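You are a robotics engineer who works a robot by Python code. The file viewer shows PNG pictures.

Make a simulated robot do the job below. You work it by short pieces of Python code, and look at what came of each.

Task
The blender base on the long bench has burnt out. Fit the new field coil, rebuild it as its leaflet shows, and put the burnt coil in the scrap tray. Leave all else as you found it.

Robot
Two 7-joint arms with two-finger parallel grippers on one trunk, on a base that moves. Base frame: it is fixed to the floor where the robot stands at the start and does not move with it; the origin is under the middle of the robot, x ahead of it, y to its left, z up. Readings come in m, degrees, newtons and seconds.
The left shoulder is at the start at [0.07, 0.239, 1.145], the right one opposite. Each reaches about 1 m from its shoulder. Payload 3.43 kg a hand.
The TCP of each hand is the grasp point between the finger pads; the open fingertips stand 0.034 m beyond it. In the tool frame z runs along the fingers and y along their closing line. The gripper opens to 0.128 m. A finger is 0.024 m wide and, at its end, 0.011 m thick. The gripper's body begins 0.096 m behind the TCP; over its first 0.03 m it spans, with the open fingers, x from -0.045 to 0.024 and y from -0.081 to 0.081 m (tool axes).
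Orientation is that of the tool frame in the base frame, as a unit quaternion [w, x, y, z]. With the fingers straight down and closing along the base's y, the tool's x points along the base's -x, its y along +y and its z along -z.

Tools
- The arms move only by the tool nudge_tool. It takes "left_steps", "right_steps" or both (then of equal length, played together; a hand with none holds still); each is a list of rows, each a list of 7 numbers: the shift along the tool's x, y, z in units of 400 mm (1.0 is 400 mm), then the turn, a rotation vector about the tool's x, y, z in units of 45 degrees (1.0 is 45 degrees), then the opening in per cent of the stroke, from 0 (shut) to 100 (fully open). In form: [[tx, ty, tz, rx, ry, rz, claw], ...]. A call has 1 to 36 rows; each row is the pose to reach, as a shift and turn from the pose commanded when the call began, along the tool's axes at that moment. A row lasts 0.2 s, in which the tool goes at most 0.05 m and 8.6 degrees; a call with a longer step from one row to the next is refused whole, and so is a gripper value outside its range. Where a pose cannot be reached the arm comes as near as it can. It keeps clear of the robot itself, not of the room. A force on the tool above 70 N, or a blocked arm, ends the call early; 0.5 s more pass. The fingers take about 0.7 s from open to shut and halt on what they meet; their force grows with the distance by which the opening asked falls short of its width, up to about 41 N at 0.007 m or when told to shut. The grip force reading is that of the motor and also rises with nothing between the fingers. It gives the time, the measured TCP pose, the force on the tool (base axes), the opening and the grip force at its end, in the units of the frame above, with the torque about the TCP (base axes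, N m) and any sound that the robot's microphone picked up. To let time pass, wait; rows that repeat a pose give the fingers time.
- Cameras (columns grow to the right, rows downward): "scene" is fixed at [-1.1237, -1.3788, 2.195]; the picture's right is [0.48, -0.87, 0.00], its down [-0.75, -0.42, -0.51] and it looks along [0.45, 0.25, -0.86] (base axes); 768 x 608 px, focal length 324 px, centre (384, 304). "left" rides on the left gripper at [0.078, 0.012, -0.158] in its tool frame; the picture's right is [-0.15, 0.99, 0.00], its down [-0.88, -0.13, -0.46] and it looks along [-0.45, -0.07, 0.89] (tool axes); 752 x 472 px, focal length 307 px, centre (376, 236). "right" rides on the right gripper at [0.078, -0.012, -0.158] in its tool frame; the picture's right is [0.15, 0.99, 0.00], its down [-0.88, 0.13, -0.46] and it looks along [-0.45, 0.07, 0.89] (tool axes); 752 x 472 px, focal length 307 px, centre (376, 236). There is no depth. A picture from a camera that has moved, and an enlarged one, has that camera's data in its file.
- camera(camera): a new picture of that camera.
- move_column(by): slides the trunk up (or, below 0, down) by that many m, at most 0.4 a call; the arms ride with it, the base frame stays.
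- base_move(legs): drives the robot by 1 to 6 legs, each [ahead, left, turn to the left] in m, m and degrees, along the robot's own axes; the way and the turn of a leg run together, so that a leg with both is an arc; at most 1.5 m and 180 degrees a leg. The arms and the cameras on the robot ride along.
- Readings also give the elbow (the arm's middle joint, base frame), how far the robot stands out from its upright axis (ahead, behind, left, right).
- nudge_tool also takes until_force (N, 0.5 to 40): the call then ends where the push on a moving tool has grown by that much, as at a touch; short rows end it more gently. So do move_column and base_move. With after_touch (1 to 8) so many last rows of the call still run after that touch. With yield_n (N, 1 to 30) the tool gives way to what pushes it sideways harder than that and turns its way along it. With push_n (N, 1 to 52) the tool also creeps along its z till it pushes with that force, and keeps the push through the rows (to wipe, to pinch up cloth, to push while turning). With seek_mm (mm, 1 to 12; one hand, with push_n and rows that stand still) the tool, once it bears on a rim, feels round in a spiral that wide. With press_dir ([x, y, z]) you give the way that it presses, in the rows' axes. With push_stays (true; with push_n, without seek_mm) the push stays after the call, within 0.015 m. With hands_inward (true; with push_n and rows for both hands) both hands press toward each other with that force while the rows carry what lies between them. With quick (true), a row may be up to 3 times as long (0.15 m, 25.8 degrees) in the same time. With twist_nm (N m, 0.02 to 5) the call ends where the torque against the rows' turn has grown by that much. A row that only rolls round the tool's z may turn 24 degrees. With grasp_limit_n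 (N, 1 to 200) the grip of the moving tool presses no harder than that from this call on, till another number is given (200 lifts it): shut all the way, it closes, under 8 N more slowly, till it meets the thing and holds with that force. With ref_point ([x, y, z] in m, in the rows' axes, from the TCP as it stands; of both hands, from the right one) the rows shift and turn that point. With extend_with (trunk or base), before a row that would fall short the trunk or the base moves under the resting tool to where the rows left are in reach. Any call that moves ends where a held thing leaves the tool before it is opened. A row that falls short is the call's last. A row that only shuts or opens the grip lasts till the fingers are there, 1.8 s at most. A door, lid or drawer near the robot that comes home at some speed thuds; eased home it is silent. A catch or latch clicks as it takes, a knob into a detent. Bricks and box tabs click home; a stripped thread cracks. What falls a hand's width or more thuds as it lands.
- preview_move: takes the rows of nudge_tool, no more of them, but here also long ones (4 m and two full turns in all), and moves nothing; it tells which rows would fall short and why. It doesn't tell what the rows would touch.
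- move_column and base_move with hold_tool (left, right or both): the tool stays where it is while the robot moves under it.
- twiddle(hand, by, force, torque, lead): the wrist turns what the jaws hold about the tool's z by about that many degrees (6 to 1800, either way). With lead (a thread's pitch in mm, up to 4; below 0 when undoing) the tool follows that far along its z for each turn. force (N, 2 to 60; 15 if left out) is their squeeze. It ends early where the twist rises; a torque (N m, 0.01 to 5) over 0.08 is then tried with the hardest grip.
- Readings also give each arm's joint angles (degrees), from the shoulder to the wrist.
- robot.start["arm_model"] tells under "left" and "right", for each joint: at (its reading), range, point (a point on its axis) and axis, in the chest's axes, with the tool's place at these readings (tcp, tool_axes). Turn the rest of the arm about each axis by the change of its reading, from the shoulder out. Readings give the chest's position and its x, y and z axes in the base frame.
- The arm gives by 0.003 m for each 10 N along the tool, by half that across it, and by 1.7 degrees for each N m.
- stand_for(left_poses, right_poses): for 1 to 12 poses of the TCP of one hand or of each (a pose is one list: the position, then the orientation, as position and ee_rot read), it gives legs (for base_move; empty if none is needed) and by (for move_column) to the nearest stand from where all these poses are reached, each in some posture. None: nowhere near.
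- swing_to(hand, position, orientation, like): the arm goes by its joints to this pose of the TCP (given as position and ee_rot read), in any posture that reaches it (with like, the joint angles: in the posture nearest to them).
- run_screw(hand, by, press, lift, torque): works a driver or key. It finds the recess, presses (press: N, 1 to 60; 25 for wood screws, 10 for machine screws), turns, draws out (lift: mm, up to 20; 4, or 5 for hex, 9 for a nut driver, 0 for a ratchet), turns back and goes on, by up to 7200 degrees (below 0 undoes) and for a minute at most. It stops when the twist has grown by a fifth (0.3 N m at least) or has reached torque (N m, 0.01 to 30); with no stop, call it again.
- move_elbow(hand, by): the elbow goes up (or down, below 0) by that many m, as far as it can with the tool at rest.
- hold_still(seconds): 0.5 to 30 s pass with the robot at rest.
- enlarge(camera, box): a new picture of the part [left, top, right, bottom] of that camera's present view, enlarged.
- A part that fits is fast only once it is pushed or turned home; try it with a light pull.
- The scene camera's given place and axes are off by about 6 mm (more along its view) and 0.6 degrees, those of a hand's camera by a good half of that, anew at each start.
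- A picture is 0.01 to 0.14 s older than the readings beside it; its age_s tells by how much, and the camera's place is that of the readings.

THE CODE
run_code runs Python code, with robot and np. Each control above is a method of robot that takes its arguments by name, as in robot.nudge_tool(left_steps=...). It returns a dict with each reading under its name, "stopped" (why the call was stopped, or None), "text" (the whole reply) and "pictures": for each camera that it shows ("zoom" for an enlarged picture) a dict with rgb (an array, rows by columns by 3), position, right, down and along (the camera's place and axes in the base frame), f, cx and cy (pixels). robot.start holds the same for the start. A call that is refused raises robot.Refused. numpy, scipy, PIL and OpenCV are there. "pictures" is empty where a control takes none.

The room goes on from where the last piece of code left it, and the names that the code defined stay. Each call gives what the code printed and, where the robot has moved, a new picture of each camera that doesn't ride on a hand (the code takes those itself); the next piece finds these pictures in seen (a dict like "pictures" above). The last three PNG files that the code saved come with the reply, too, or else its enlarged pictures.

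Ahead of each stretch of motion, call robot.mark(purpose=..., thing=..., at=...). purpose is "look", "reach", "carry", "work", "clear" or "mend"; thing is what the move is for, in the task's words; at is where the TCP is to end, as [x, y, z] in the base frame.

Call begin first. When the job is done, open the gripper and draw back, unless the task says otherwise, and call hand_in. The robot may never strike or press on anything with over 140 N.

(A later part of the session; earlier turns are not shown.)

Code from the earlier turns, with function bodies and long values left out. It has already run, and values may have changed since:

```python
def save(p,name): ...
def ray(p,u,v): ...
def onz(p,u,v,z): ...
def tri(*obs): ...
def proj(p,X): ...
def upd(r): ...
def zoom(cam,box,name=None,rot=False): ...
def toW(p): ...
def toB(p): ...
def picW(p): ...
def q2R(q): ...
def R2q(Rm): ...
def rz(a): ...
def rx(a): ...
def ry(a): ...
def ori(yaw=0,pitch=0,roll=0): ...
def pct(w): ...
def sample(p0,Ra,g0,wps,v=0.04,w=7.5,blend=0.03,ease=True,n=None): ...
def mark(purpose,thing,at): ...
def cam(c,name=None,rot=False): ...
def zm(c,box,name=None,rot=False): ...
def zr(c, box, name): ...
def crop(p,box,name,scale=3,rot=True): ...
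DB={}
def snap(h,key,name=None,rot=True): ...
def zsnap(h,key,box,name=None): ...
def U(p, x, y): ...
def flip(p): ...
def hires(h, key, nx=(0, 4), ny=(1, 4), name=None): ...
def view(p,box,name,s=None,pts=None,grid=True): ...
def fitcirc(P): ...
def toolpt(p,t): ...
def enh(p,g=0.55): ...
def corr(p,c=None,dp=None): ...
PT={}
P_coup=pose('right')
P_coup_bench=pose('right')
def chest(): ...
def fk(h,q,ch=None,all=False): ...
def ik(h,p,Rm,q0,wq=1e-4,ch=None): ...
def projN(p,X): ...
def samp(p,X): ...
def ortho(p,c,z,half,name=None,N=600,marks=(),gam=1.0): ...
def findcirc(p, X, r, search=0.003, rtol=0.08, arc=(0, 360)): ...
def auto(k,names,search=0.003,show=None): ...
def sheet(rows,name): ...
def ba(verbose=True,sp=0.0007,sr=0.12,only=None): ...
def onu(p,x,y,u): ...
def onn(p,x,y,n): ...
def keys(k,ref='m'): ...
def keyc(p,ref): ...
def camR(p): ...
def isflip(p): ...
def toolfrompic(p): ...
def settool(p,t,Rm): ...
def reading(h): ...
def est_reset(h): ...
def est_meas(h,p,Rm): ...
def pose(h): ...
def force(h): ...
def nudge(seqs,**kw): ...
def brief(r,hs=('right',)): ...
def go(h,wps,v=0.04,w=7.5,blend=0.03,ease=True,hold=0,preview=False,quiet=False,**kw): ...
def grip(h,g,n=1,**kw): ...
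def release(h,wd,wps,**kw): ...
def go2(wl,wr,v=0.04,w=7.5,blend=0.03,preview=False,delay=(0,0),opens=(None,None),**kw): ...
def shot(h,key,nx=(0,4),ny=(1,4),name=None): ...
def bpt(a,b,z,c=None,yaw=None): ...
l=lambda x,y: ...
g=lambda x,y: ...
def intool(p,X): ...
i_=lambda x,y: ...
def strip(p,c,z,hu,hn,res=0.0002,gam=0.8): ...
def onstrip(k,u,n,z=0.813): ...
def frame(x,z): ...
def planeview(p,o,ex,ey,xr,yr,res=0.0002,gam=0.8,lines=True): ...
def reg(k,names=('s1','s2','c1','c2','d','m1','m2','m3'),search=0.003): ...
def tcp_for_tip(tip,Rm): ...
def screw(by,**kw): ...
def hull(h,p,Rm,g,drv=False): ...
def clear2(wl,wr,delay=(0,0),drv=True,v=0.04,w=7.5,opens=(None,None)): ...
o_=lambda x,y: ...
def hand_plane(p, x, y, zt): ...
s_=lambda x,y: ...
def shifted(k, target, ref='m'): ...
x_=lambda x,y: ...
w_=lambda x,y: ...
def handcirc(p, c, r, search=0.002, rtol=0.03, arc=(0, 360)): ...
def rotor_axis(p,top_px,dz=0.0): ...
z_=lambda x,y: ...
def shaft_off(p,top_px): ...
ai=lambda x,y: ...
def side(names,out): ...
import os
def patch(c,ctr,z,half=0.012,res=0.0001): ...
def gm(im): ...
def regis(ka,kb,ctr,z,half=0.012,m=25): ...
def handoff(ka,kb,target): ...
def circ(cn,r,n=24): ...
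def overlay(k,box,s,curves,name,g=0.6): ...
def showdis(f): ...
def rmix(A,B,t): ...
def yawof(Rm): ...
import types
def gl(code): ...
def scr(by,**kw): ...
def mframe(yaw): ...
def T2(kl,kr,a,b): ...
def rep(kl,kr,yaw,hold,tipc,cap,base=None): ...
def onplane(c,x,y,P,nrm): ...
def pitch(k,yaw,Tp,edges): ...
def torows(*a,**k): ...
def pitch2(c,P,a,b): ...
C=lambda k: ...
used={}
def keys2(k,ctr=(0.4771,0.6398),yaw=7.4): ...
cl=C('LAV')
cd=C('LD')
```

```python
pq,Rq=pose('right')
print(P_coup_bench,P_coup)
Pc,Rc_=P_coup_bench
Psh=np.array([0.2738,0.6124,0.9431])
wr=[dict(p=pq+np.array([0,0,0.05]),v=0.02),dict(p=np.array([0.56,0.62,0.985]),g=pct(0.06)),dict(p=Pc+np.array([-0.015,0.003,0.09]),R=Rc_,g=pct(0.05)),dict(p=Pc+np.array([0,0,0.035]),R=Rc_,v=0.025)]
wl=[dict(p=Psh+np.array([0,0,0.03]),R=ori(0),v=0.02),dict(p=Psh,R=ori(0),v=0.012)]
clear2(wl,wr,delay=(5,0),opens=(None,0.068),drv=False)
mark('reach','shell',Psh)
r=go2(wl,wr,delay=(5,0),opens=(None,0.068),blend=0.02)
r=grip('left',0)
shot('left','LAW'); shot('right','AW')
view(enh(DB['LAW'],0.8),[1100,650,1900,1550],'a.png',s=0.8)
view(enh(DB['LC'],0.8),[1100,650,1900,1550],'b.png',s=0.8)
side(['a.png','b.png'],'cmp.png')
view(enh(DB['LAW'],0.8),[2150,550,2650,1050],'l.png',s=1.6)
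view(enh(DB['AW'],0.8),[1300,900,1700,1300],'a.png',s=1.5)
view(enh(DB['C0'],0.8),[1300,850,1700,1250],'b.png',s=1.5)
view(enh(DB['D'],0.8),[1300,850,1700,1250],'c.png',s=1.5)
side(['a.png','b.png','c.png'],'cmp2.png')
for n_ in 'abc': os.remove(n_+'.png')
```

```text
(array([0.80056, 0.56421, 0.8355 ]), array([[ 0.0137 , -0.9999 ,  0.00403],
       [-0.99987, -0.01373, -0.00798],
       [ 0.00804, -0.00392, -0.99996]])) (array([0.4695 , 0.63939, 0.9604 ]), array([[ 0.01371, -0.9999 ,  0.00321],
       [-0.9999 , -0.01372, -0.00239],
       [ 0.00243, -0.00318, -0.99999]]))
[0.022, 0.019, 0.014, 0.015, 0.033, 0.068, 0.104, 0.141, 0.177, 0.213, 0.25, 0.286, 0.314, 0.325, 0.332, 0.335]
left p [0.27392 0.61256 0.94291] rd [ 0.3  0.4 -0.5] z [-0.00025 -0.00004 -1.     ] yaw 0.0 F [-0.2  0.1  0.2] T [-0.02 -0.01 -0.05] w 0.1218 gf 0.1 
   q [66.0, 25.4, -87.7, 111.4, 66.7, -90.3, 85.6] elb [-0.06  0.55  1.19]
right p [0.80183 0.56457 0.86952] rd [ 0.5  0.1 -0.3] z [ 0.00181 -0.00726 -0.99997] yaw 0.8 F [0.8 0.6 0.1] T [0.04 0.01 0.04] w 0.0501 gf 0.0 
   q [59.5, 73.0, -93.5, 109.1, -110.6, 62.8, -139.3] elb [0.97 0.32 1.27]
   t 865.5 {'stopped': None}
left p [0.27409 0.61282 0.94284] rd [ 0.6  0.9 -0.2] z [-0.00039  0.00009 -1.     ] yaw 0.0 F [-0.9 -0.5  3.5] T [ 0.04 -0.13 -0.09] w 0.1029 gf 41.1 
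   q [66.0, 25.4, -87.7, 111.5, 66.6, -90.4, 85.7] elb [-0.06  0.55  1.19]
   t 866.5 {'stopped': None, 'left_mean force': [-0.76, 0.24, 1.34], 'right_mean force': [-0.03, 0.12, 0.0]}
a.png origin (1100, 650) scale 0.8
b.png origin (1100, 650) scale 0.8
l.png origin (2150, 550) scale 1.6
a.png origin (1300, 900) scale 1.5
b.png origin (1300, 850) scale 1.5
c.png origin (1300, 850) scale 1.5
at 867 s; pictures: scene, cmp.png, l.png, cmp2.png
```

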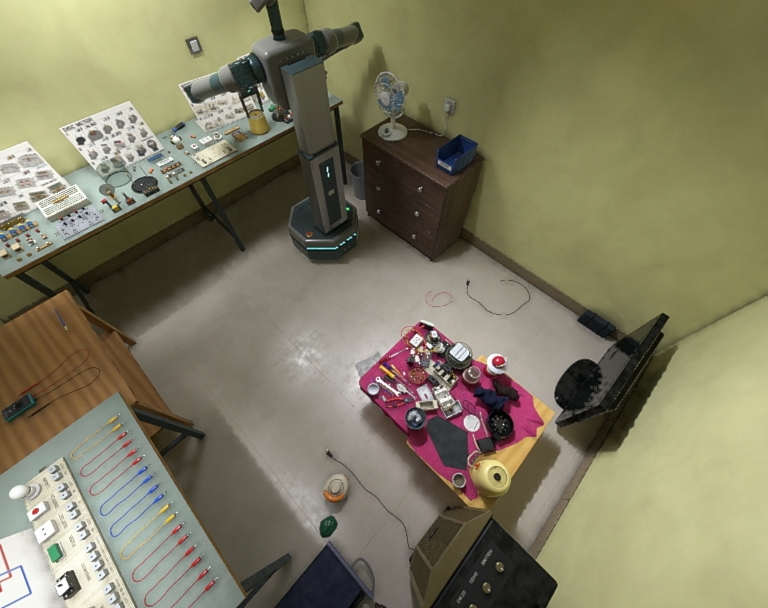

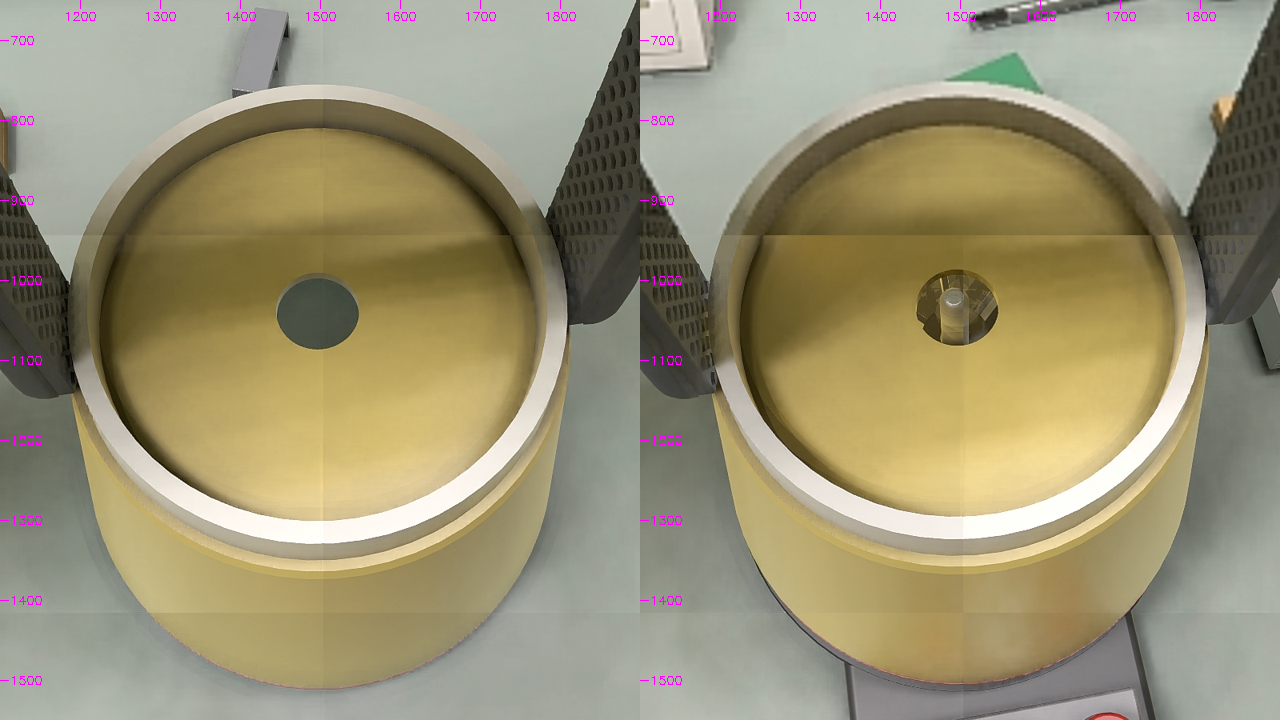

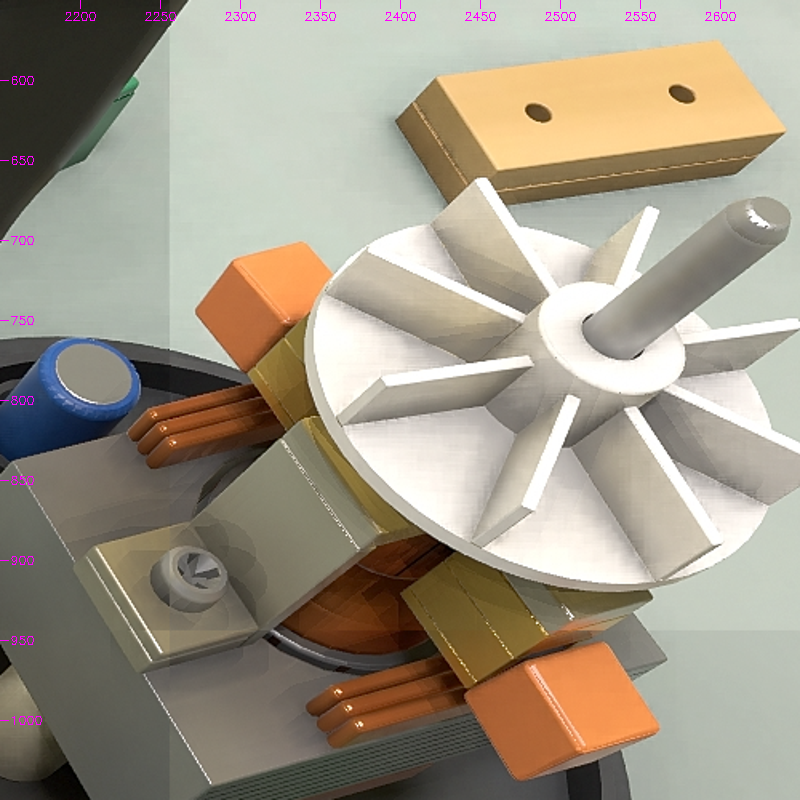

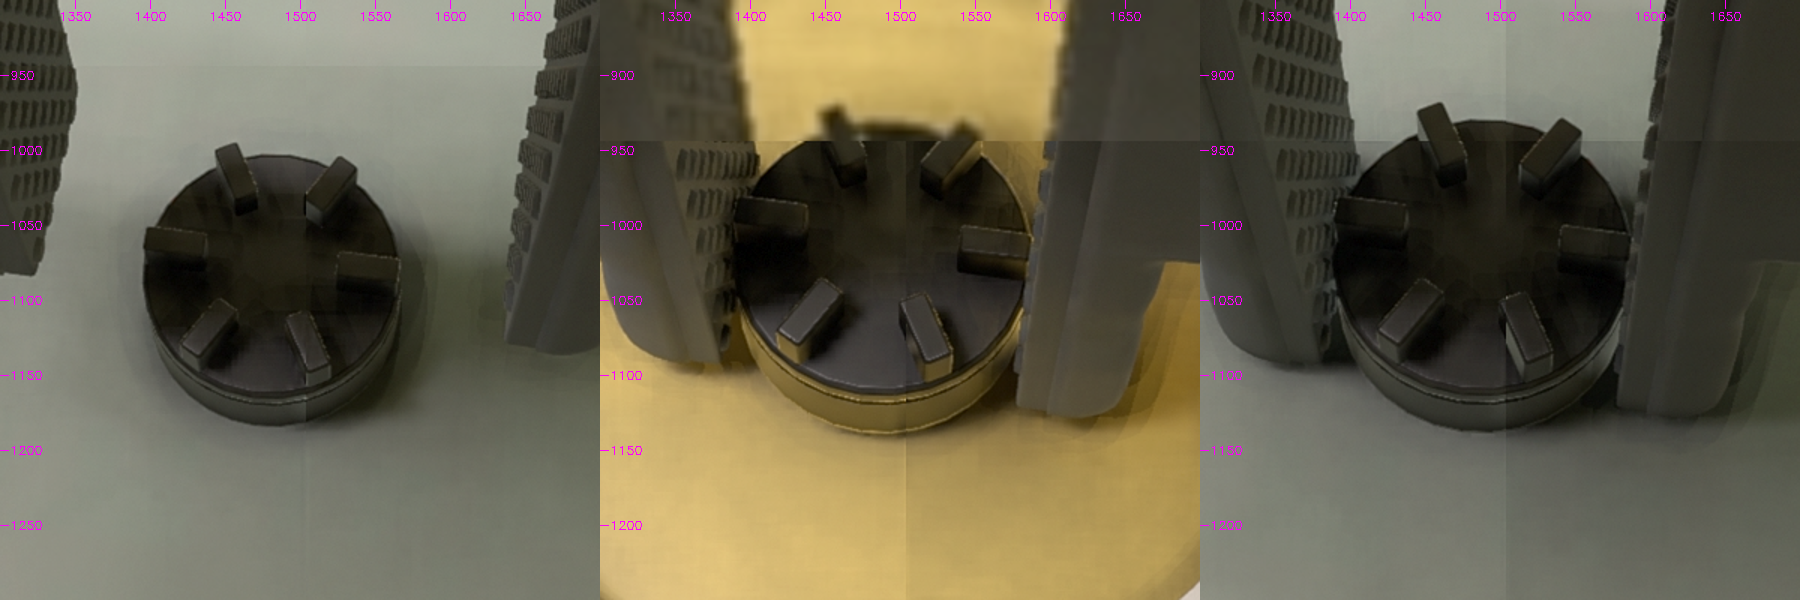

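```python
c1=C('L1'); cw=C('LAW')
def crop_at(k,X,hw,s,nm):
    x,y=proj(C(k),X); view(enh(DB[k],0.8),[int(x)-hw,int(y)-hw,int(x)+hw,int(y)+hw],nm,s=s)
u0,n0=mframe(1.0); u1,n1=mframe(7.9)
A0=np.array([0.4668,0.6384,0.876]); A1=np.array([0.4770,0.6402,0.876])
crop_at('L1',A0-0.028*n0,80,3,'a.png');crop_at('LAW',A1-0.028*n1,80,3,'b.png')
crop_at('L1',A0+0.028*n0,80,3,'c.png');crop_at('LAW',A1+0.028*n1,80,3,'d.png')
side(['a.png','b.png','c.png','d.png'],'cmp.png')
for n_ in 'abcd': os.remove(n_+'.png')
t=DB['LAW']['tool']
f_=findcirc(cw,np.array([0.2738,0.6124,0.921]),0.051,0.003,0.03); print(f_, t[1].T@(f_[0]-t[0]))
f_=findcirc(cw,np.array([0.2738,0.6124,0.907]),0.009,0.003,0.1); print(f_, t[1].T@(f_[0]-t[0]))
```

```text
a.png origin (2348, 893) scale 3
b.png origin (2408, 885) scale 3
c.png origin (2223, 673) scale 3
d.png origin (2252, 673) scale 3
(array([0.27415, 0.61213, 0.921  ]), np.float64(0.05069999999999999), 1.436240326431566) [0.00061 0.00014 0.02203]
(array([0.27428, 0.61303, 0.907  ]), np.float64(0.00903), 0.8483732225441104) [-0.00029  0.       0.03603]
at 867 s; pictures: cmp.png
```

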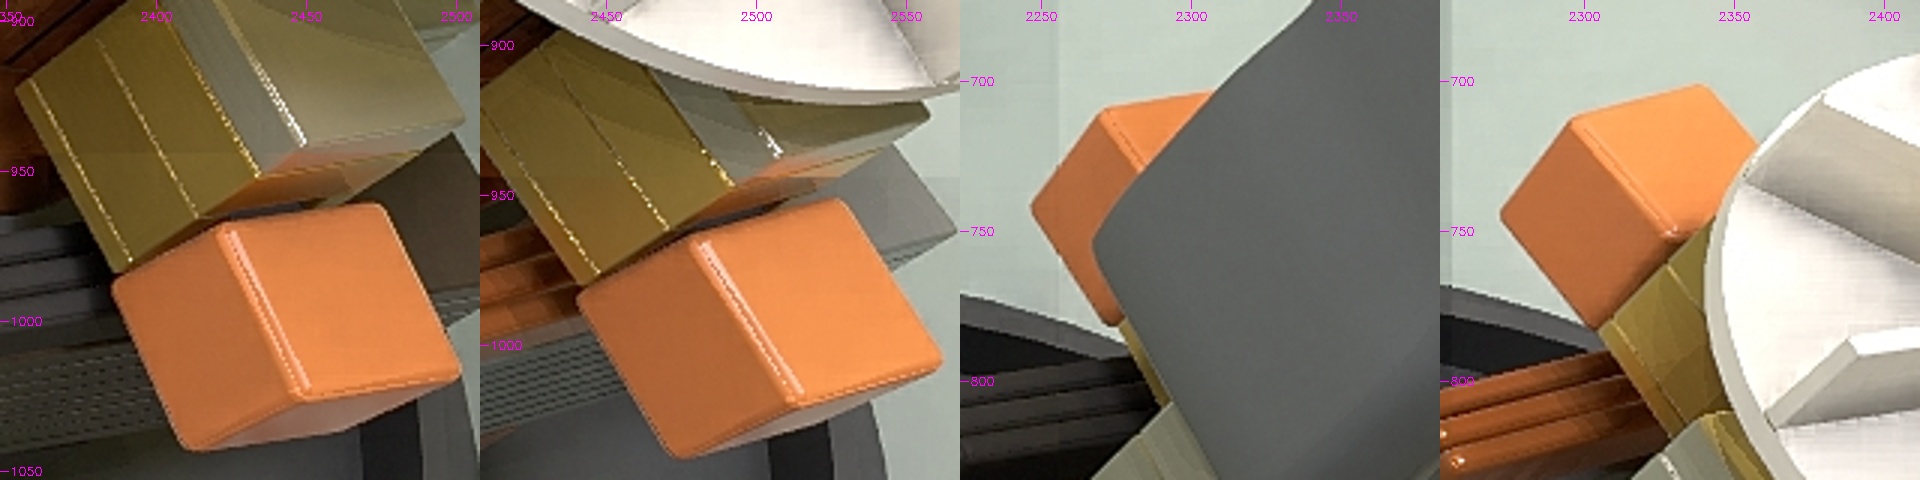

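```python
pl,Rl_=pose('left')
Rs_=ori(6.9); Psx=np.array([0.4770,0.6402,0])
mark('carry','shell',Psx+np.array([0,0,0.9573]))
wl=[dict(p=pl+np.array([0,0,0.02]),v=0.015),dict(p=np.array([0.285,0.614,1.105]),R=ori(1)),dict(p=Psx+np.array([-0.002,0,1.125]),R=Rs_),dict(p=Psx+np.array([0,0,1.07]),R=Rs_,v=0.03),dict(p=Psx+np.array([0,0,0.9705]),R=Rs_,v=0.02)]
sq=sample(pl,Rl_,0.0,wl,blend=0.035)
for s_ in sq: 
    d_=np.hypot(*(s_[0]-Psx)[:2]); print(np.round(s_[0],3),'bottom',round(s_[0][2]-0.1436,3),'off',round(d_,3))
```

```text
[0.274 0.613 0.948] bottom 0.804 off 0.205
[0.275 0.613 0.964] bottom 0.821 off 0.204
[0.277 0.613 0.995] bottom 0.851 off 0.202
[0.28  0.613 1.032] bottom 0.889 off 0.199
[0.282 0.614 1.07 ] bottom 0.926 off 0.196
[0.294 0.615 1.099] bottom 0.955 off 0.184
[0.325 0.619 1.109] bottom 0.966 off 0.154
[0.362 0.625 1.113] bottom 0.97 off 0.116
[0.399 0.63  1.117] bottom 0.973 off 0.079
[0.436 0.635 1.121] bottom 0.977 off 0.041
[0.466 0.639 1.118] bottom 0.974 off 0.011
[0.476 0.64  1.098] bottom 0.954 off 0.001
[0.477 0.64  1.068] bottom 0.924 off 0.0
[0.477 0.64  1.05 ] bottom 0.907 off 0.0
[0.477 0.64  1.032] bottom 0.888 off 0.0
[0.477 0.64  1.013] bottom 0.869 off 0.0
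[0.477 0.64  0.994] bottom 0.851 off 0.0
[0.477 0.64  0.977] bottom 0.833 off 0.0
[0.477 0.64  0.97 ] bottom 0.827 off 0.0
at 867 s; pictures: none, as the robot has not moved
```

```python
r=go('left',wl,blend=0.035)
shot('left','LAX',nx=(0,4),ny=(0,4))
view(enh(DB['LAX'],0.8),[1100,850,1900,1750],'a.png',s=0.9)
view(enh(DB['LC'],0.8),[1100,850,1900,1750],'b.png',s=0.9)
side(['a.png','b.png'],'cmp.png')
for n_ in 'ab': os.remove(n_+'.png')
t=DB['LAX']['tool']; c=C('LAX'); print(t)
km,ky=keys2('LAX',yaw=7.9)
def shellrep(k,yaw):
    t=DB[k]['tool']; c=C(k)
    rim=findcirc(c,t[0]+t[1]@np.array([0,0,0.022]),0.051,0.003,0.03)[0]
    hole=findcirc(c,t[0]+t[1]@np.array([0,0,0.036]),0.009,0.003,0.1)[0]
    km,ky=keys2(k,ctr=t[0][:2],yaw=yaw); u_,n_=mframe(ky); cen=km+0.0923*n_
    f=lambda v:np.round(np.array([v@u_,v@n_])*1000,2)
    print(k,'rim-cen',f(rim-cen),'hole-cen',f(hole-cen),'tcp-cen',f(t[0]-cen),'tilt',t[1][:,2])
shellrep('LAX',7.9);shellrep('LC',1.0)
```

```text
left p [0.47737 0.64053 0.97032] rd [ 0.3  0.2 -0.1] z [ 0.00135  0.00077 -1.     ] yaw 6.8 F [ 0.2  0.1 -2. ] T [-0.01  0.02  0.03] w 0.1029 gf 41.2 
   q [72.5, -1.6, -90.2, 86.6, 72.1, -89.0, 94.9] elb [0.14 0.59 1.22]
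   t 870.8 {'stopped': None}
a.png origin (1100, 850) scale 0.9
b.png origin (1100, 850) scale 0.9
(array([0.47803, 0.64038, 0.97061]), array([[ 0.11825, -0.99298,  0.00181],
       [-0.99298, -0.11825,  0.0013 ],
       [-0.00107, -0.00195, -1.     ]]))
LAX keys [0.49029 0.5489  0.8415 ] span 0.0500 yaw 7.92 centre [0.47758 0.64032] [1.18, 0.96, 1.07]
LAX keys [0.49029 0.5489  0.8415 ] span 0.0500 yaw 7.96 centre [0.47751 0.64031] [1.18, 0.96, 1.07]
LAX rim-cen [ 0.45 -0.6 ] hole-cen [0.55 0.3 ] tcp-cen [ 0.52 -0.  ] tilt [ 0.00181  0.0013  -1.     ]
LC keys [0.4683  0.54602 0.8415 ] span 0.0500 yaw 1.04 centre [0.46663 0.6383 ] [1.14, 0.97, 1.07]
LC rim-cen [ 0.82 -1.48] hole-cen [ 0.93 -0.59] tcp-cen [ 1.04 -1.6 ] tilt [-0.0034  -0.00195 -0.99999]
at 871 s; pictures: scene, cmp.png
```

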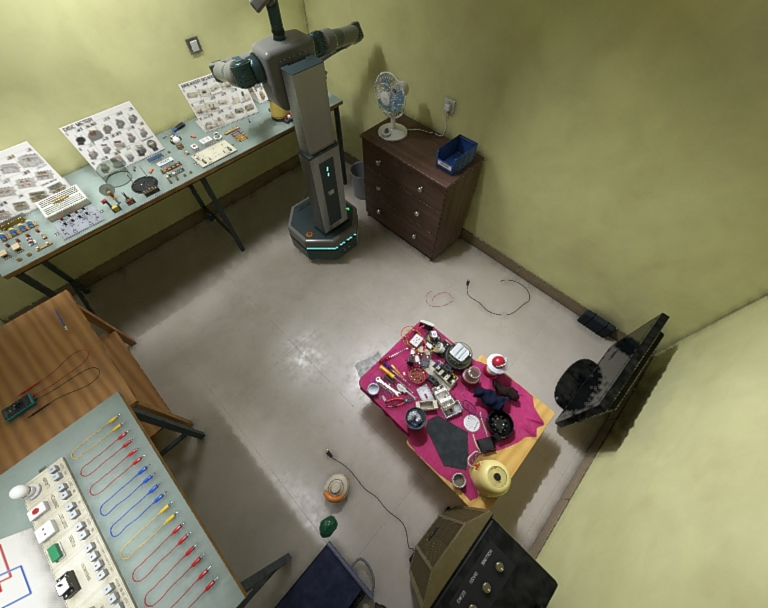

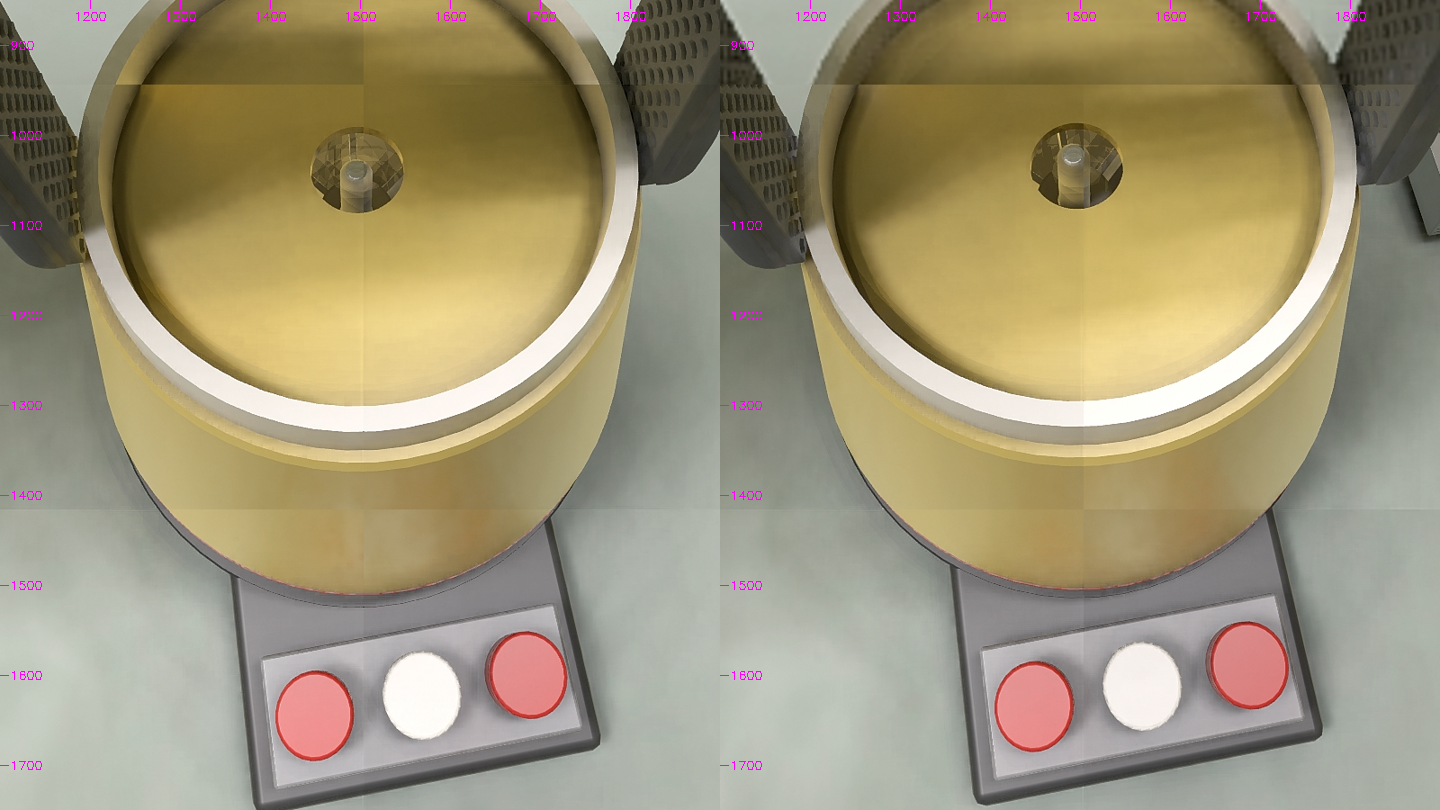

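```python
pl,Rl_=pose('left')
P1=pl+np.array([-0.00035,0,0])
mark('work','shell',[P1[0],P1[1],0.9573])
r=go('left',[dict(p=P1+np.array([0,0,-0.004]),v=0.003),dict(p=np.array([P1[0],P1[1],0.9535]),v=0.003)],until_force=10,blend=0.001)
print([l for l in r['text'].splitlines() if not l.startswith(('left','right','chest','trunk','stands','robot'))])
shot('left','LAY',nx=(0,4),ny=(0,4))
view(enh(DB['LAY'],0.8),[1100,850,1900,1750],'a.png',s=0.9)
view(enh(DB['LB'],0.8),[1100,850,1900,1750],'b.png',s=0.9)
side(['a.png','b.png'],'cmp.png')
for n_ in 'ab': os.remove(n_+'.png')
print(pose('left'))
```

```text
left p [0.47768 0.64038 0.9535 ] rd [-0.2 -0.7  3.8] z [ 0.00181  0.0013  -1.     ] yaw 6.8 F [-1.  -2.2  5.4] T [ 0.02 -0.04 -0.05] w 0.1029 gf 40.8 
   q [71.4, -1.8, -90.8, 85.5, 71.2, -88.3, 94.3] elb [0.14 0.59 1.21]
   t 872.6 {'stopped': None, 'heard': 'snap'}
['clock: 872.6', 'heard: snap']
a.png origin (1100, 850) scale 0.9
b.png origin (1100, 850) scale 0.9
(array([0.47768, 0.64038, 0.9535 ]), array([[ 0.11825, -0.99298,  0.00181],
       [-0.99298, -0.11825,  0.0013 ],
       [-0.00107, -0.00195, -1.     ]]))
at 873 s; pictures: scene, cmp.png
```

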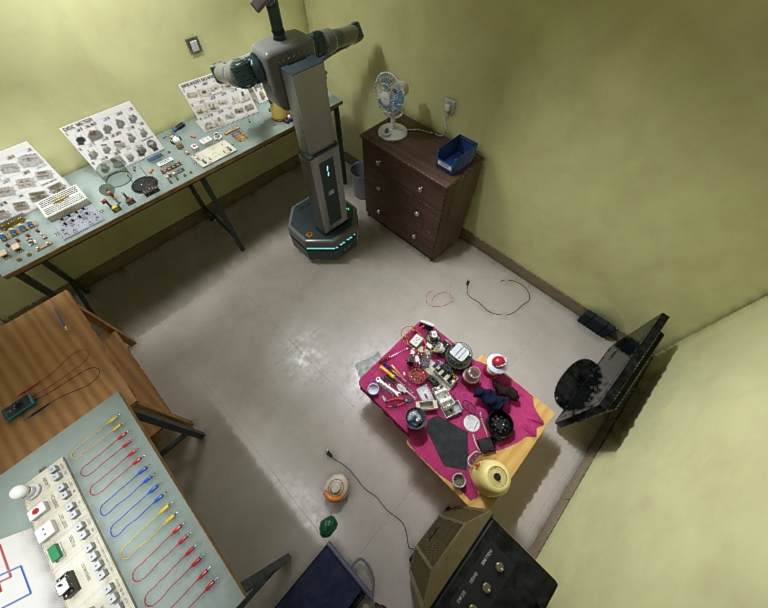

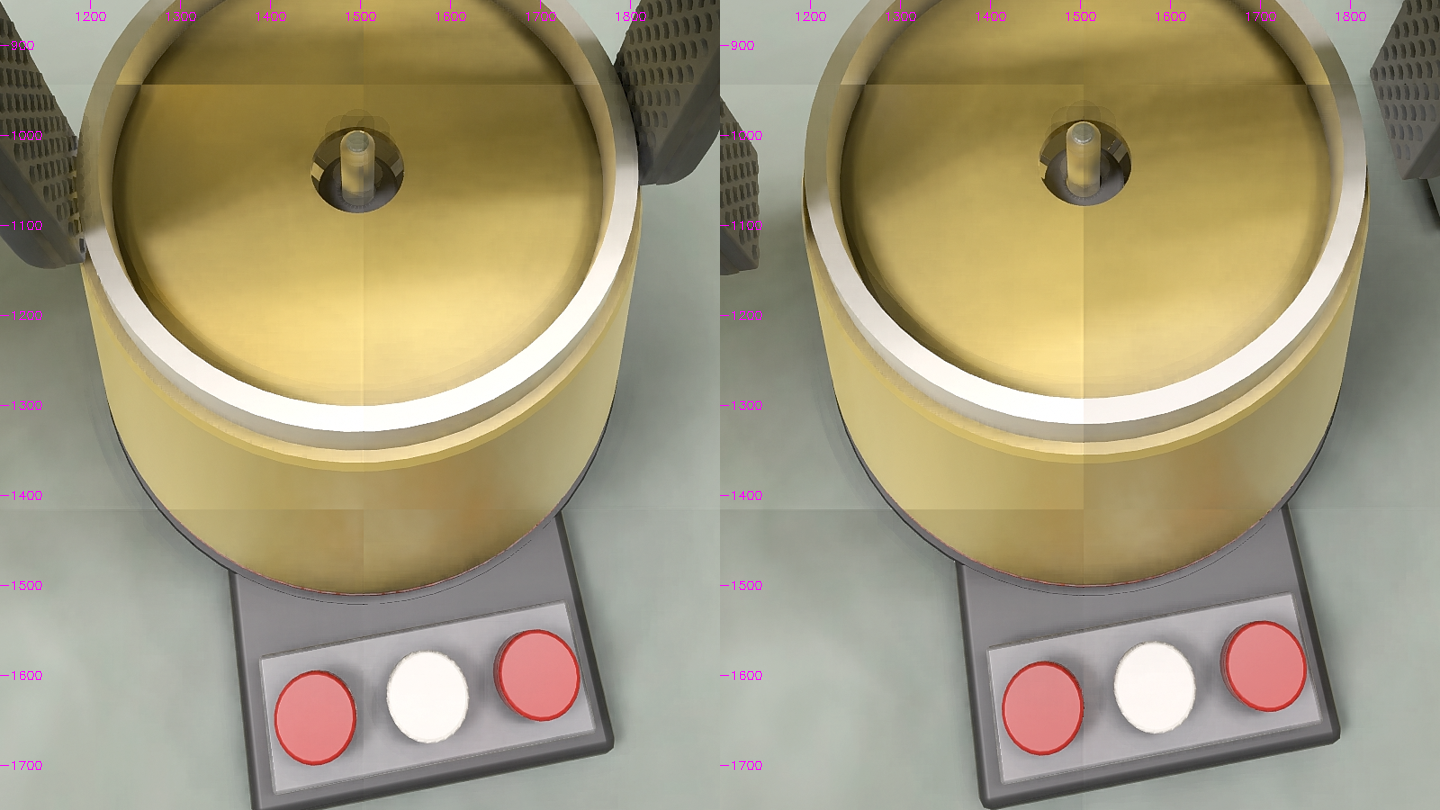

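```python
pl,Rl_=pose('left')
steps=[0.0012,0.0022,0.0028,0.0033,0.0037,0.0041,0.0045,0.0049,0.0053,0.0057,0.0061]
r=nudge({'left':[(pl+np.array([0,0,d_]),Rl_,0.0) for d_ in steps]},until_force=9)
brief(r,('left',))
print([l for l in r['text'].splitlines() if not l.startswith(('left','right','chest','trunk','stands','robot'))])
shot('left','LAZ',nx=(0,4),ny=(0,4))
view(enh(DB['LAZ'],0.8),[1350,950,1800,1750],'a.png',s=1)
view(enh(DB['LAY'],0.8),[1350,950,1800,1750],'b.png',s=1)
side(['a.png','b.png'],'cmp.png')
for n_ in 'ab': os.remove(n_+'.png')
print(pose('left'))
```

```text
left p [0.47768 0.64038 0.9596 ] rd [-0.3 -0.7 -2.2] z [ 0.00181  0.0013  -1.     ] yaw 6.8 F [ 1.9  0.9 -5. ] T [ 0.03  0.09 -0.01] w 0.1029 gf 40.7 
   q [71.4, -1.7, -90.8, 85.9, 71.1, -88.3, 94.5] elb [0.14 0.59 1.22]
   t 875.1 {'stopped': None}
['clock: 875.1']
a.png origin (1350, 950) scale 1
b.png origin (1350, 950) scale 1
(array([0.47768, 0.64038, 0.9596 ]), array([[ 0.11825, -0.99298,  0.00181],
       [-0.99298, -0.11825,  0.0013 ],
       [-0.00107, -0.00195, -1.     ]]))
at 875 s; pictures: scene, cmp.png
```

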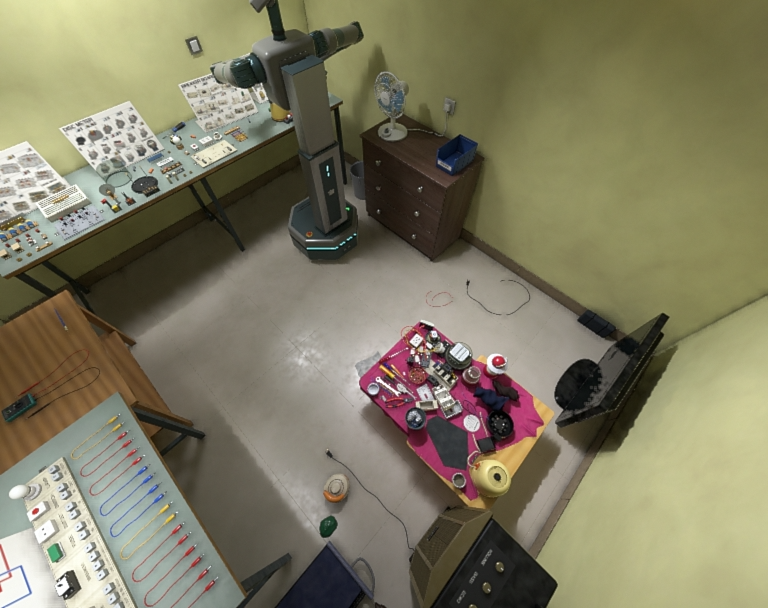

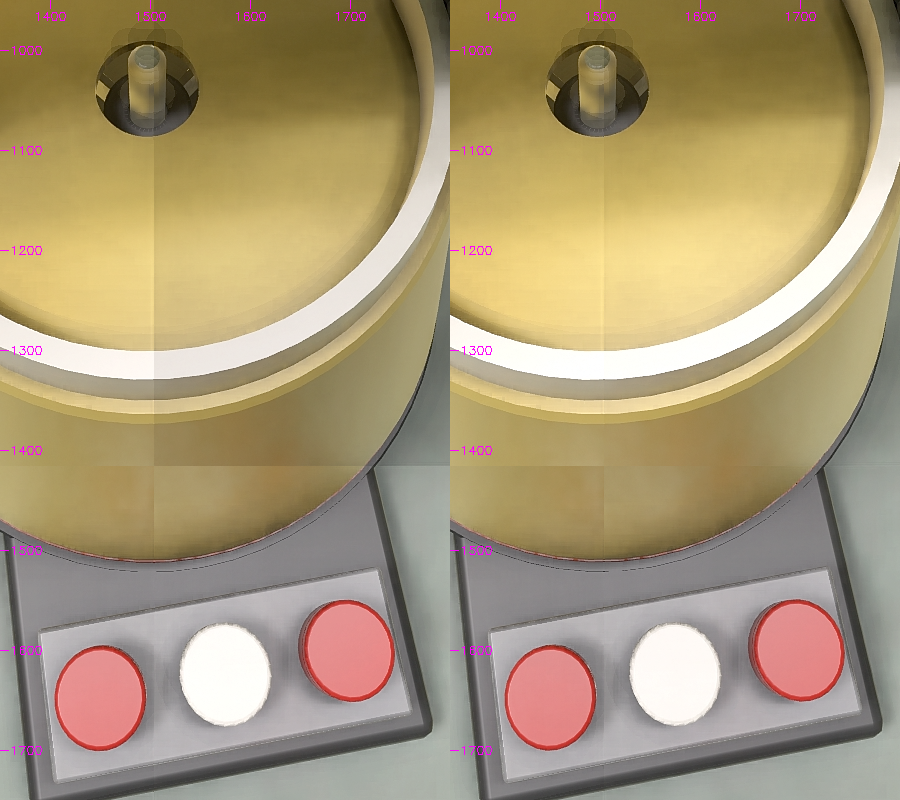

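```python
cw=C('AW'); cd=C('D')
fa=findcirc(cw,onz(cw,1481,1084,0.8075),0.0165,0.002,0.06); fd=findcirc(cd,onz(cd,1487,1020,0.8075),0.0165,0.002,0.06)
print(fa,fd,DB['D']['tool'][0],DB['AW']['tool'][0])
ta_=(onz(cw,1397,1057,0.8118)+onz(cw,1566,1078,0.8118))/2; td_=(onz(cd,1391,987,0.8118)+onz(cd,1586,1010,0.8118))/2
print(ta_,td_, DB['D']['tool'][1].T@(td_-DB['D']['tool'][0]))
t0=DB['C0']['tool']; c0=C('C0')
print('C0',(onz(c0,1391,987,0.9367)+onz(c0,1586,1010,0.9367))/2,t0[0], keys('C0'))
```

```text
(array([0.79958, 0.56671, 0.8075 ]), np.float64(0.0162), 1.05163113993148) (array([0.79975, 0.56602, 0.8075 ]), np.float64(0.01617), 1.0104368603821445) [0.79993 0.56515 0.83499] [0.80189 0.56431 0.86934]
[0.79941 0.56794 0.8118 ] [0.7995  0.56769 0.8118 ] [-0.0027   0.00049  0.02317]
C0 keys [0.47035 0.54646 0.8415 ] span 0.0498 yaw 1.15 centre [0.46851 0.63874] [1.0, 0.9, 0.95]
C0 [0.46846 0.6419  0.9367 ] [0.46893 0.63903 0.96041] (array([0.46851, 0.63874]), np.float64(1.146403446283374))
at 875 s; pictures: none, as the robot has not moved
```

```python
pl,Rl_=pose('left')
Pg=np.array([0.7995,0.5655,0.8355]); Rcp=ori(0.8)
PARK2=np.array([0.235,0.60,1.09])
wl=[dict(p=pl+np.array([0,0,0.04]),v=0.02),dict(p=np.array([0.43,0.635,1.035])),dict(p=PARK2,R=ori(5))]
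wr=[dict(p=np.array([Pg[0],Pg[1],0.852]),R=Rcp,v=0.008),dict(p=Pg,R=Rcp,v=0.006)]
clear2(wl,wr,delay=(0,3),opens=(0.122,None),drv=False)
go2(wl,wr,delay=(0,3),opens=(0.122,None),blend=0.01,preview=True)
```

```text
[0.154, 0.156, 0.156, 0.162, 0.183, 0.211, 0.244, 0.278, 0.313, 0.348, 0.381, 0.392]
11 every row is in reach
at 875 s; pictures: scene
```

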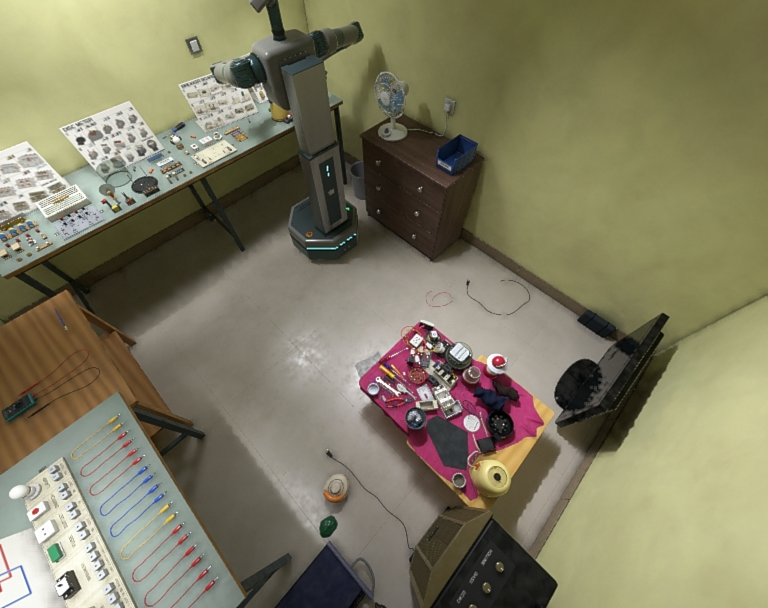

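```python
mark('reach','drive coupling',Pg)
r=go2(wl,wr,delay=(0,3),opens=(0.122,None),blend=0.01)
r=grip('right',0)
shot('left','LBA'); 
cl=C('LBA'); x,y=proj(cl,np.array([0.477,0.6403,0.9335])); print(x,y)
view(enh(DB['LBA'],0.8),[int(x)-300,int(y)-250,int(x)+250,int(y)+450],'l.png',s=1.2)
assert 0.030<r['right_gripper_width']<0.035
AXs=np.array([0.4772,0.6403,0])
mark('carry','drive coupling',AXs+np.array([0,0,0.9604]))
pq,Rq=pose('right')
wps=[dict(p=pq+np.array([0,0,0.03]),v=0.02),dict(p=np.array([0.68,0.595,0.975])),dict(p=AXs+np.array([0.03,-0.007,1.0])),dict(p=AXs+np.array([0,0,0.992]),v=0.02),dict(p=AXs+np.array([0,0,0.9755]),v=0.012)]
r=go('right',wps,blend=0.02)
shot('right','BA'); shot('left','LBB')
view(enh(DB['BA'],0.8),[1150,750,1850,1750],'a.png',s=0.8)
view(enh(DB['C1'],0.8),[1150,750,1850,1750],'b.png',s=0.8)
side(['a.png','b.png'],'cmp.png')
for n_ in 'ab': os.remove(n_+'.png')
view(enh(DB['LBB'],0.7),[int(x)-150,int(y)-150,int(x)+150,int(y)+150],'l2.png',s=2.5)
print(pose('right'))
```

```text
left p [0.2333  0.5999  1.08916] rd [-0.7 -0.  -0.4] z [-0.00021  0.00115 -1.     ] yaw 5.0 F [-0.3  1.2 -0.3] T [-0.02  0.02  0.  ] w 0.122 gf 0.0 
   q [79.2, 31.4, -81.0, 122.5, 83.7, -97.7, 94.9] elb [-0.1   0.56  1.29]
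right p [0.79901 0.56522 0.83558] rd [-1.4 -0.8  0.2] z [ 0.00006 -0.00042 -1.     ] yaw 0.8 F [0.1 0.5 0. ] T [ 0.01 -0.01  0.  ] w 0.0501 gf 0.1 
   q [58.0, 70.5, -96.0, 106.3, -113.1, 59.3, -137.9] elb [0.97 0.33 1.26]
   t 878.7 {'stopped': None}
right p [0.79875 0.56505 0.83565] rd [-1.  -0.6  0.3] z [ 0.00011 -0.00076 -1.     ] yaw 0.8 F [ 0.2 -0.6  0.1] T [ 0.02 -0.03  0.01] w 0.0307 gf 41.7 
   q [58.1, 70.5, -96.0, 106.2, -112.9, 59.3, -138.0] elb [0.97 0.33 1.26]
   t 879.3 {'stopped': None, 'left_mean force': [-0.08, 0.02, 0.04], 'right_mean force': [0.0, 0.1, 0.13]}
2363.988941894196 1027.086745513936
l.png origin (2063, 777) scale 1.2
right p [0.47612 0.63955 0.97475] rd [-0.4 -0.2 -0.2] z [ 0.00023 -0.00154 -1.     ] yaw 0.8 F [ 0.1  0.  -0.2] T [-0.04  0.04 -0.01] w 0.0307 gf 40.9 
   q [72.2, 35.9, -89.2, 113.6, -107.2, 87.1, -102.6] elb [0.8  0.53 1.24]
   t 883.3 {'stopped': None}
a.png origin (1150, 750) scale 0.8
b.png origin (1150, 750) scale 0.8
l2.png origin (2213, 877) scale 2.5
(array([0.47585, 0.63935, 0.97488]), array([[ 0.01468, -0.99989,  0.00065],
       [-0.99989, -0.01469, -0.00179],
       [ 0.0018 , -0.00063, -1.     ]]))
at 883 s; pictures: scene, l.png, cmp.png, l2.png
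```

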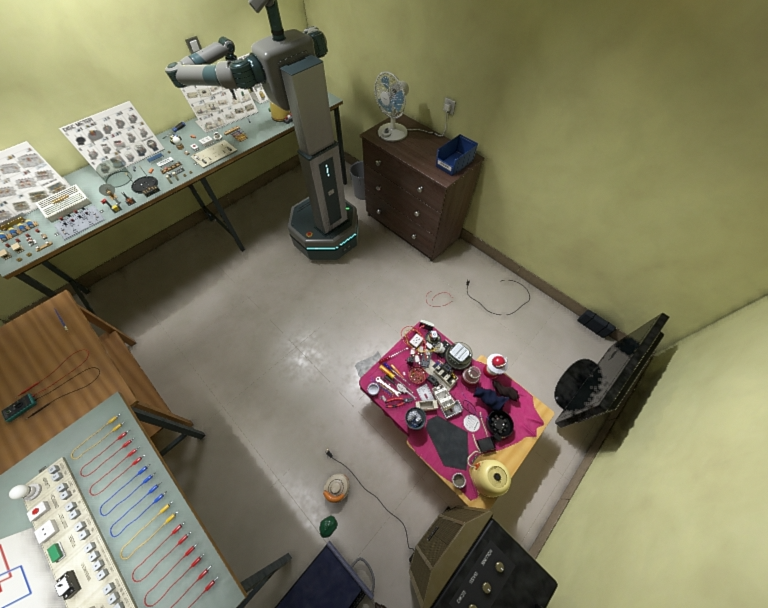

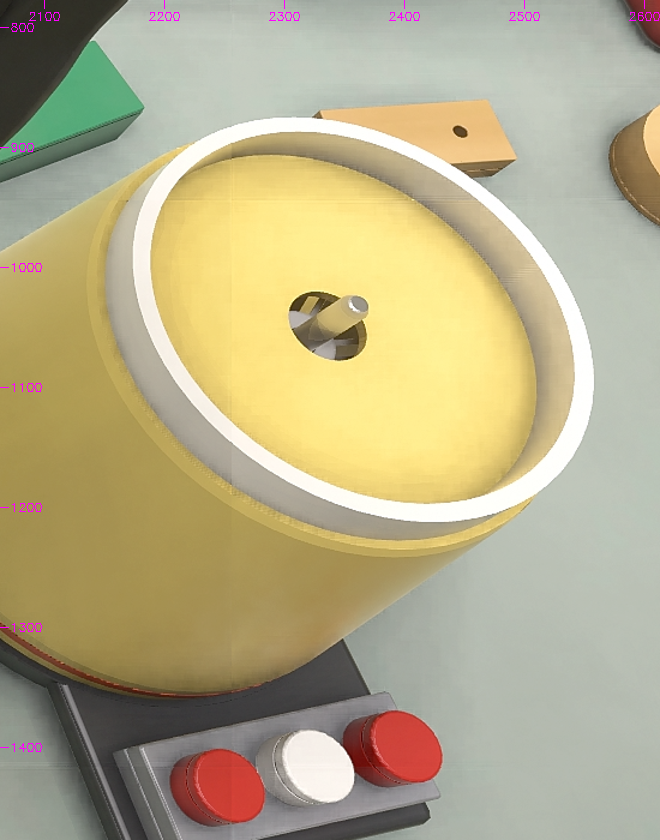

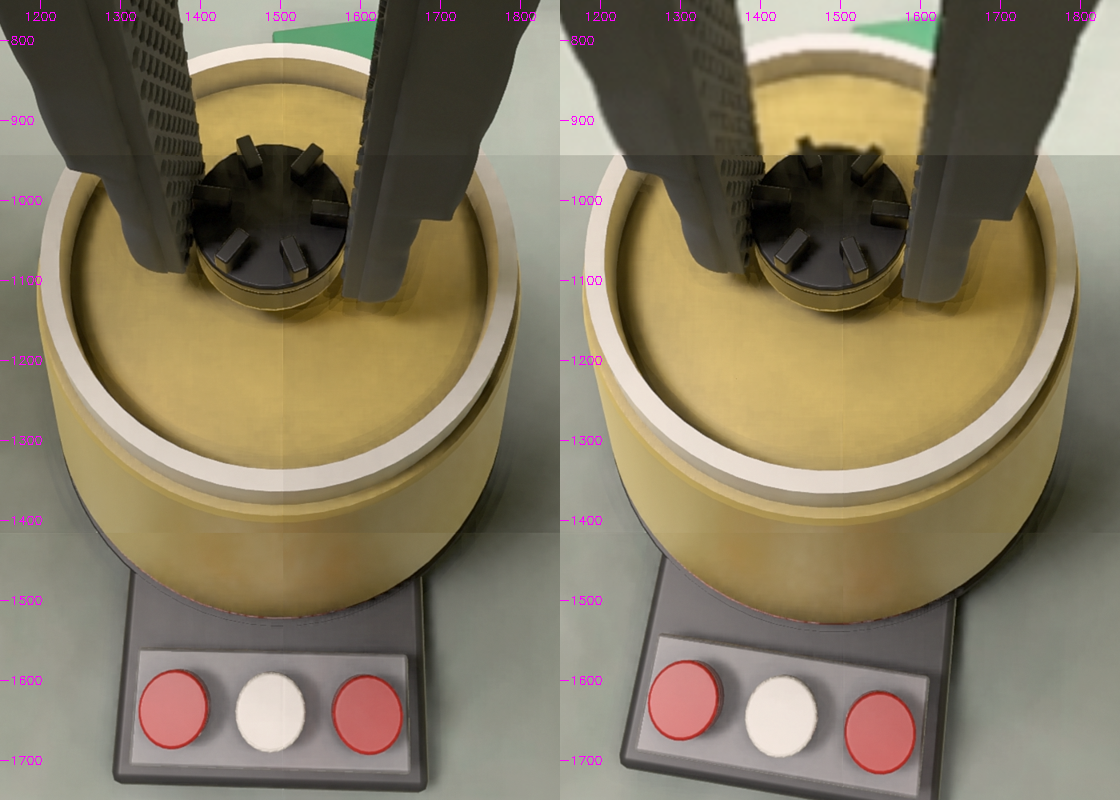

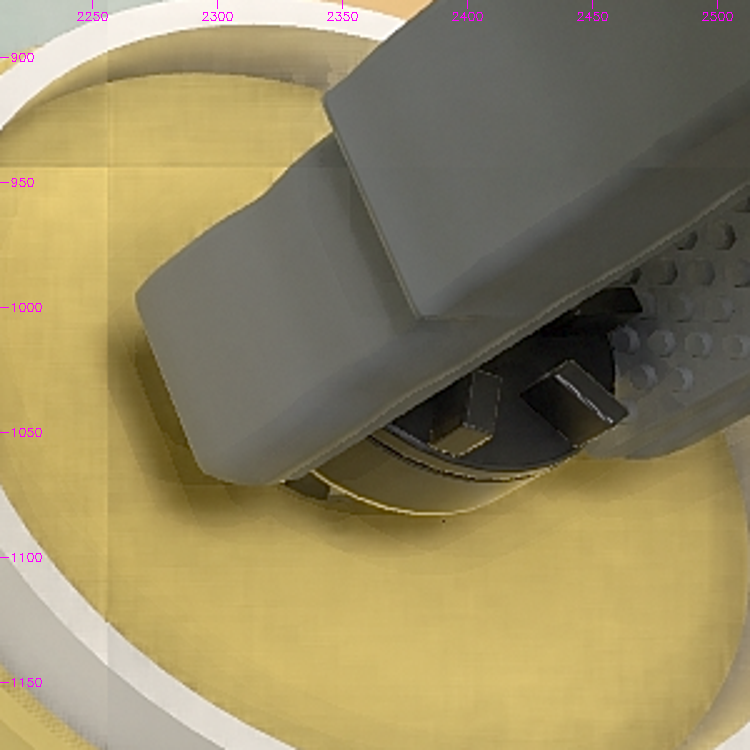

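```python
def couprep(k):
    t=DB[k]['tool']; c=C(k)
    disc=findcirc(c,t[0]+t[1]@np.array([0.0003,0.0003,0.0240]),0.016,0.002,0.05)
    rim=findcirc(c,np.array([t[0][0],t[0][1],0.9352]),0.0507,0.003,0.02)
    rin=findcirc(c,np.array([t[0][0],t[0][1],0.9352]),0.0467,0.003,0.02)
    bot=disc[0]+t[1][:,2]*0.0115
    print(k,'disc',disc[0],round(disc[1],5),'in tool',t[1].T@(disc[0]-t[0]),'rim',rim[0],round(rim[1],5),rin[0],round(rin[1],5),'bore-rim mm',np.round((bot-(rim[0]+rin[0])/2)[:2]*1000,2))
    return bot,(rim[0]+rin[0])/2
for k in ['C0','C1','BA']: couprep(k)
for k,px in [('LB',(1503,997)),('LAZ',(1497,1007))]:
    c=C(k); t=DB[k]['tool']
    sh=findcirc(c,onz(c,*px,0.9335),0.0017,0.001,0.25)
    rim=findcirc(c,np.array([t[0][0],t[0][1],0.9352]),0.0507,0.003,0.02)
    print(k,sh,rim[0],'shaft-rim',np.round((sh[0]-rim[0])[:2]*1000,2))
c=C('LBA'); sh=onz(c,2360,1030.5,0.9335); rim=findcirc(c,np.array([0.477,0.640,0.9352]),0.0507,0.003,0.02); print(sh,rim,np.round((sh-rim[0])[:2]*1000,2))
view(enh(DB['LAZ'],0.7),[1440,960,1560,1100],'a.png',s=5)
view(enh(DB['LB'],0.7),[1445,950,1565,1090],'b.png',s=5)
side(['a.png','b.png'],'cmp.png')
for n_ in 'ab': os.remove(n_+'.png')
```

```text
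C0 disc [0.46901 0.63846 0.93641] 0.01584 in tool [0.0005  0.00002 0.024  ] rim [0.46862 0.63754 0.9352 ] 0.05047 [0.46861 0.63748 0.9352 ] 0.04639 bore-rim mm [0.45 0.91]
C1 disc [0.46901 0.6392  0.94483] 0.01584 in tool [0.00047 0.00002 0.024  ] rim [0.46902 0.63835 0.9352 ] 0.05073 [0.46912 0.63826 0.9352 ] 0.04659 bore-rim mm [-0.05  0.89]
BA disc [0.47592 0.63895 0.95088] 0.01576 in tool [ 0.00036 -0.00005  0.024  ] rim [0.47745 0.63955 0.9352 ] 0.05086 [0.47742 0.63953 0.9352 ] 0.0467 bore-rim mm [-1.51 -0.61]
LB (array([0.46854, 0.63956, 0.9335 ]), np.float64(0.001953333333333333), 0.7788422059309171) [0.4686 0.6376 0.9352] shaft-rim [-0.05  1.96]
LAZ (array([0.47764, 0.64219, 0.9335 ]), np.float64(0.002315), 0.766675711788202) [0.47779 0.64086 0.9352 ] shaft-rim [-0.14  1.33]
[0.4755  0.63935 0.9335 ] (array([0.47448, 0.63823, 0.9352 ]), np.float64(0.050620000000000005), 1.6287821550699324) [1.02 1.12]
a.png origin (1440, 960) scale 5
b.png origin (1445, 950) scale 5
at 883 s; pictures: cmp.png
```

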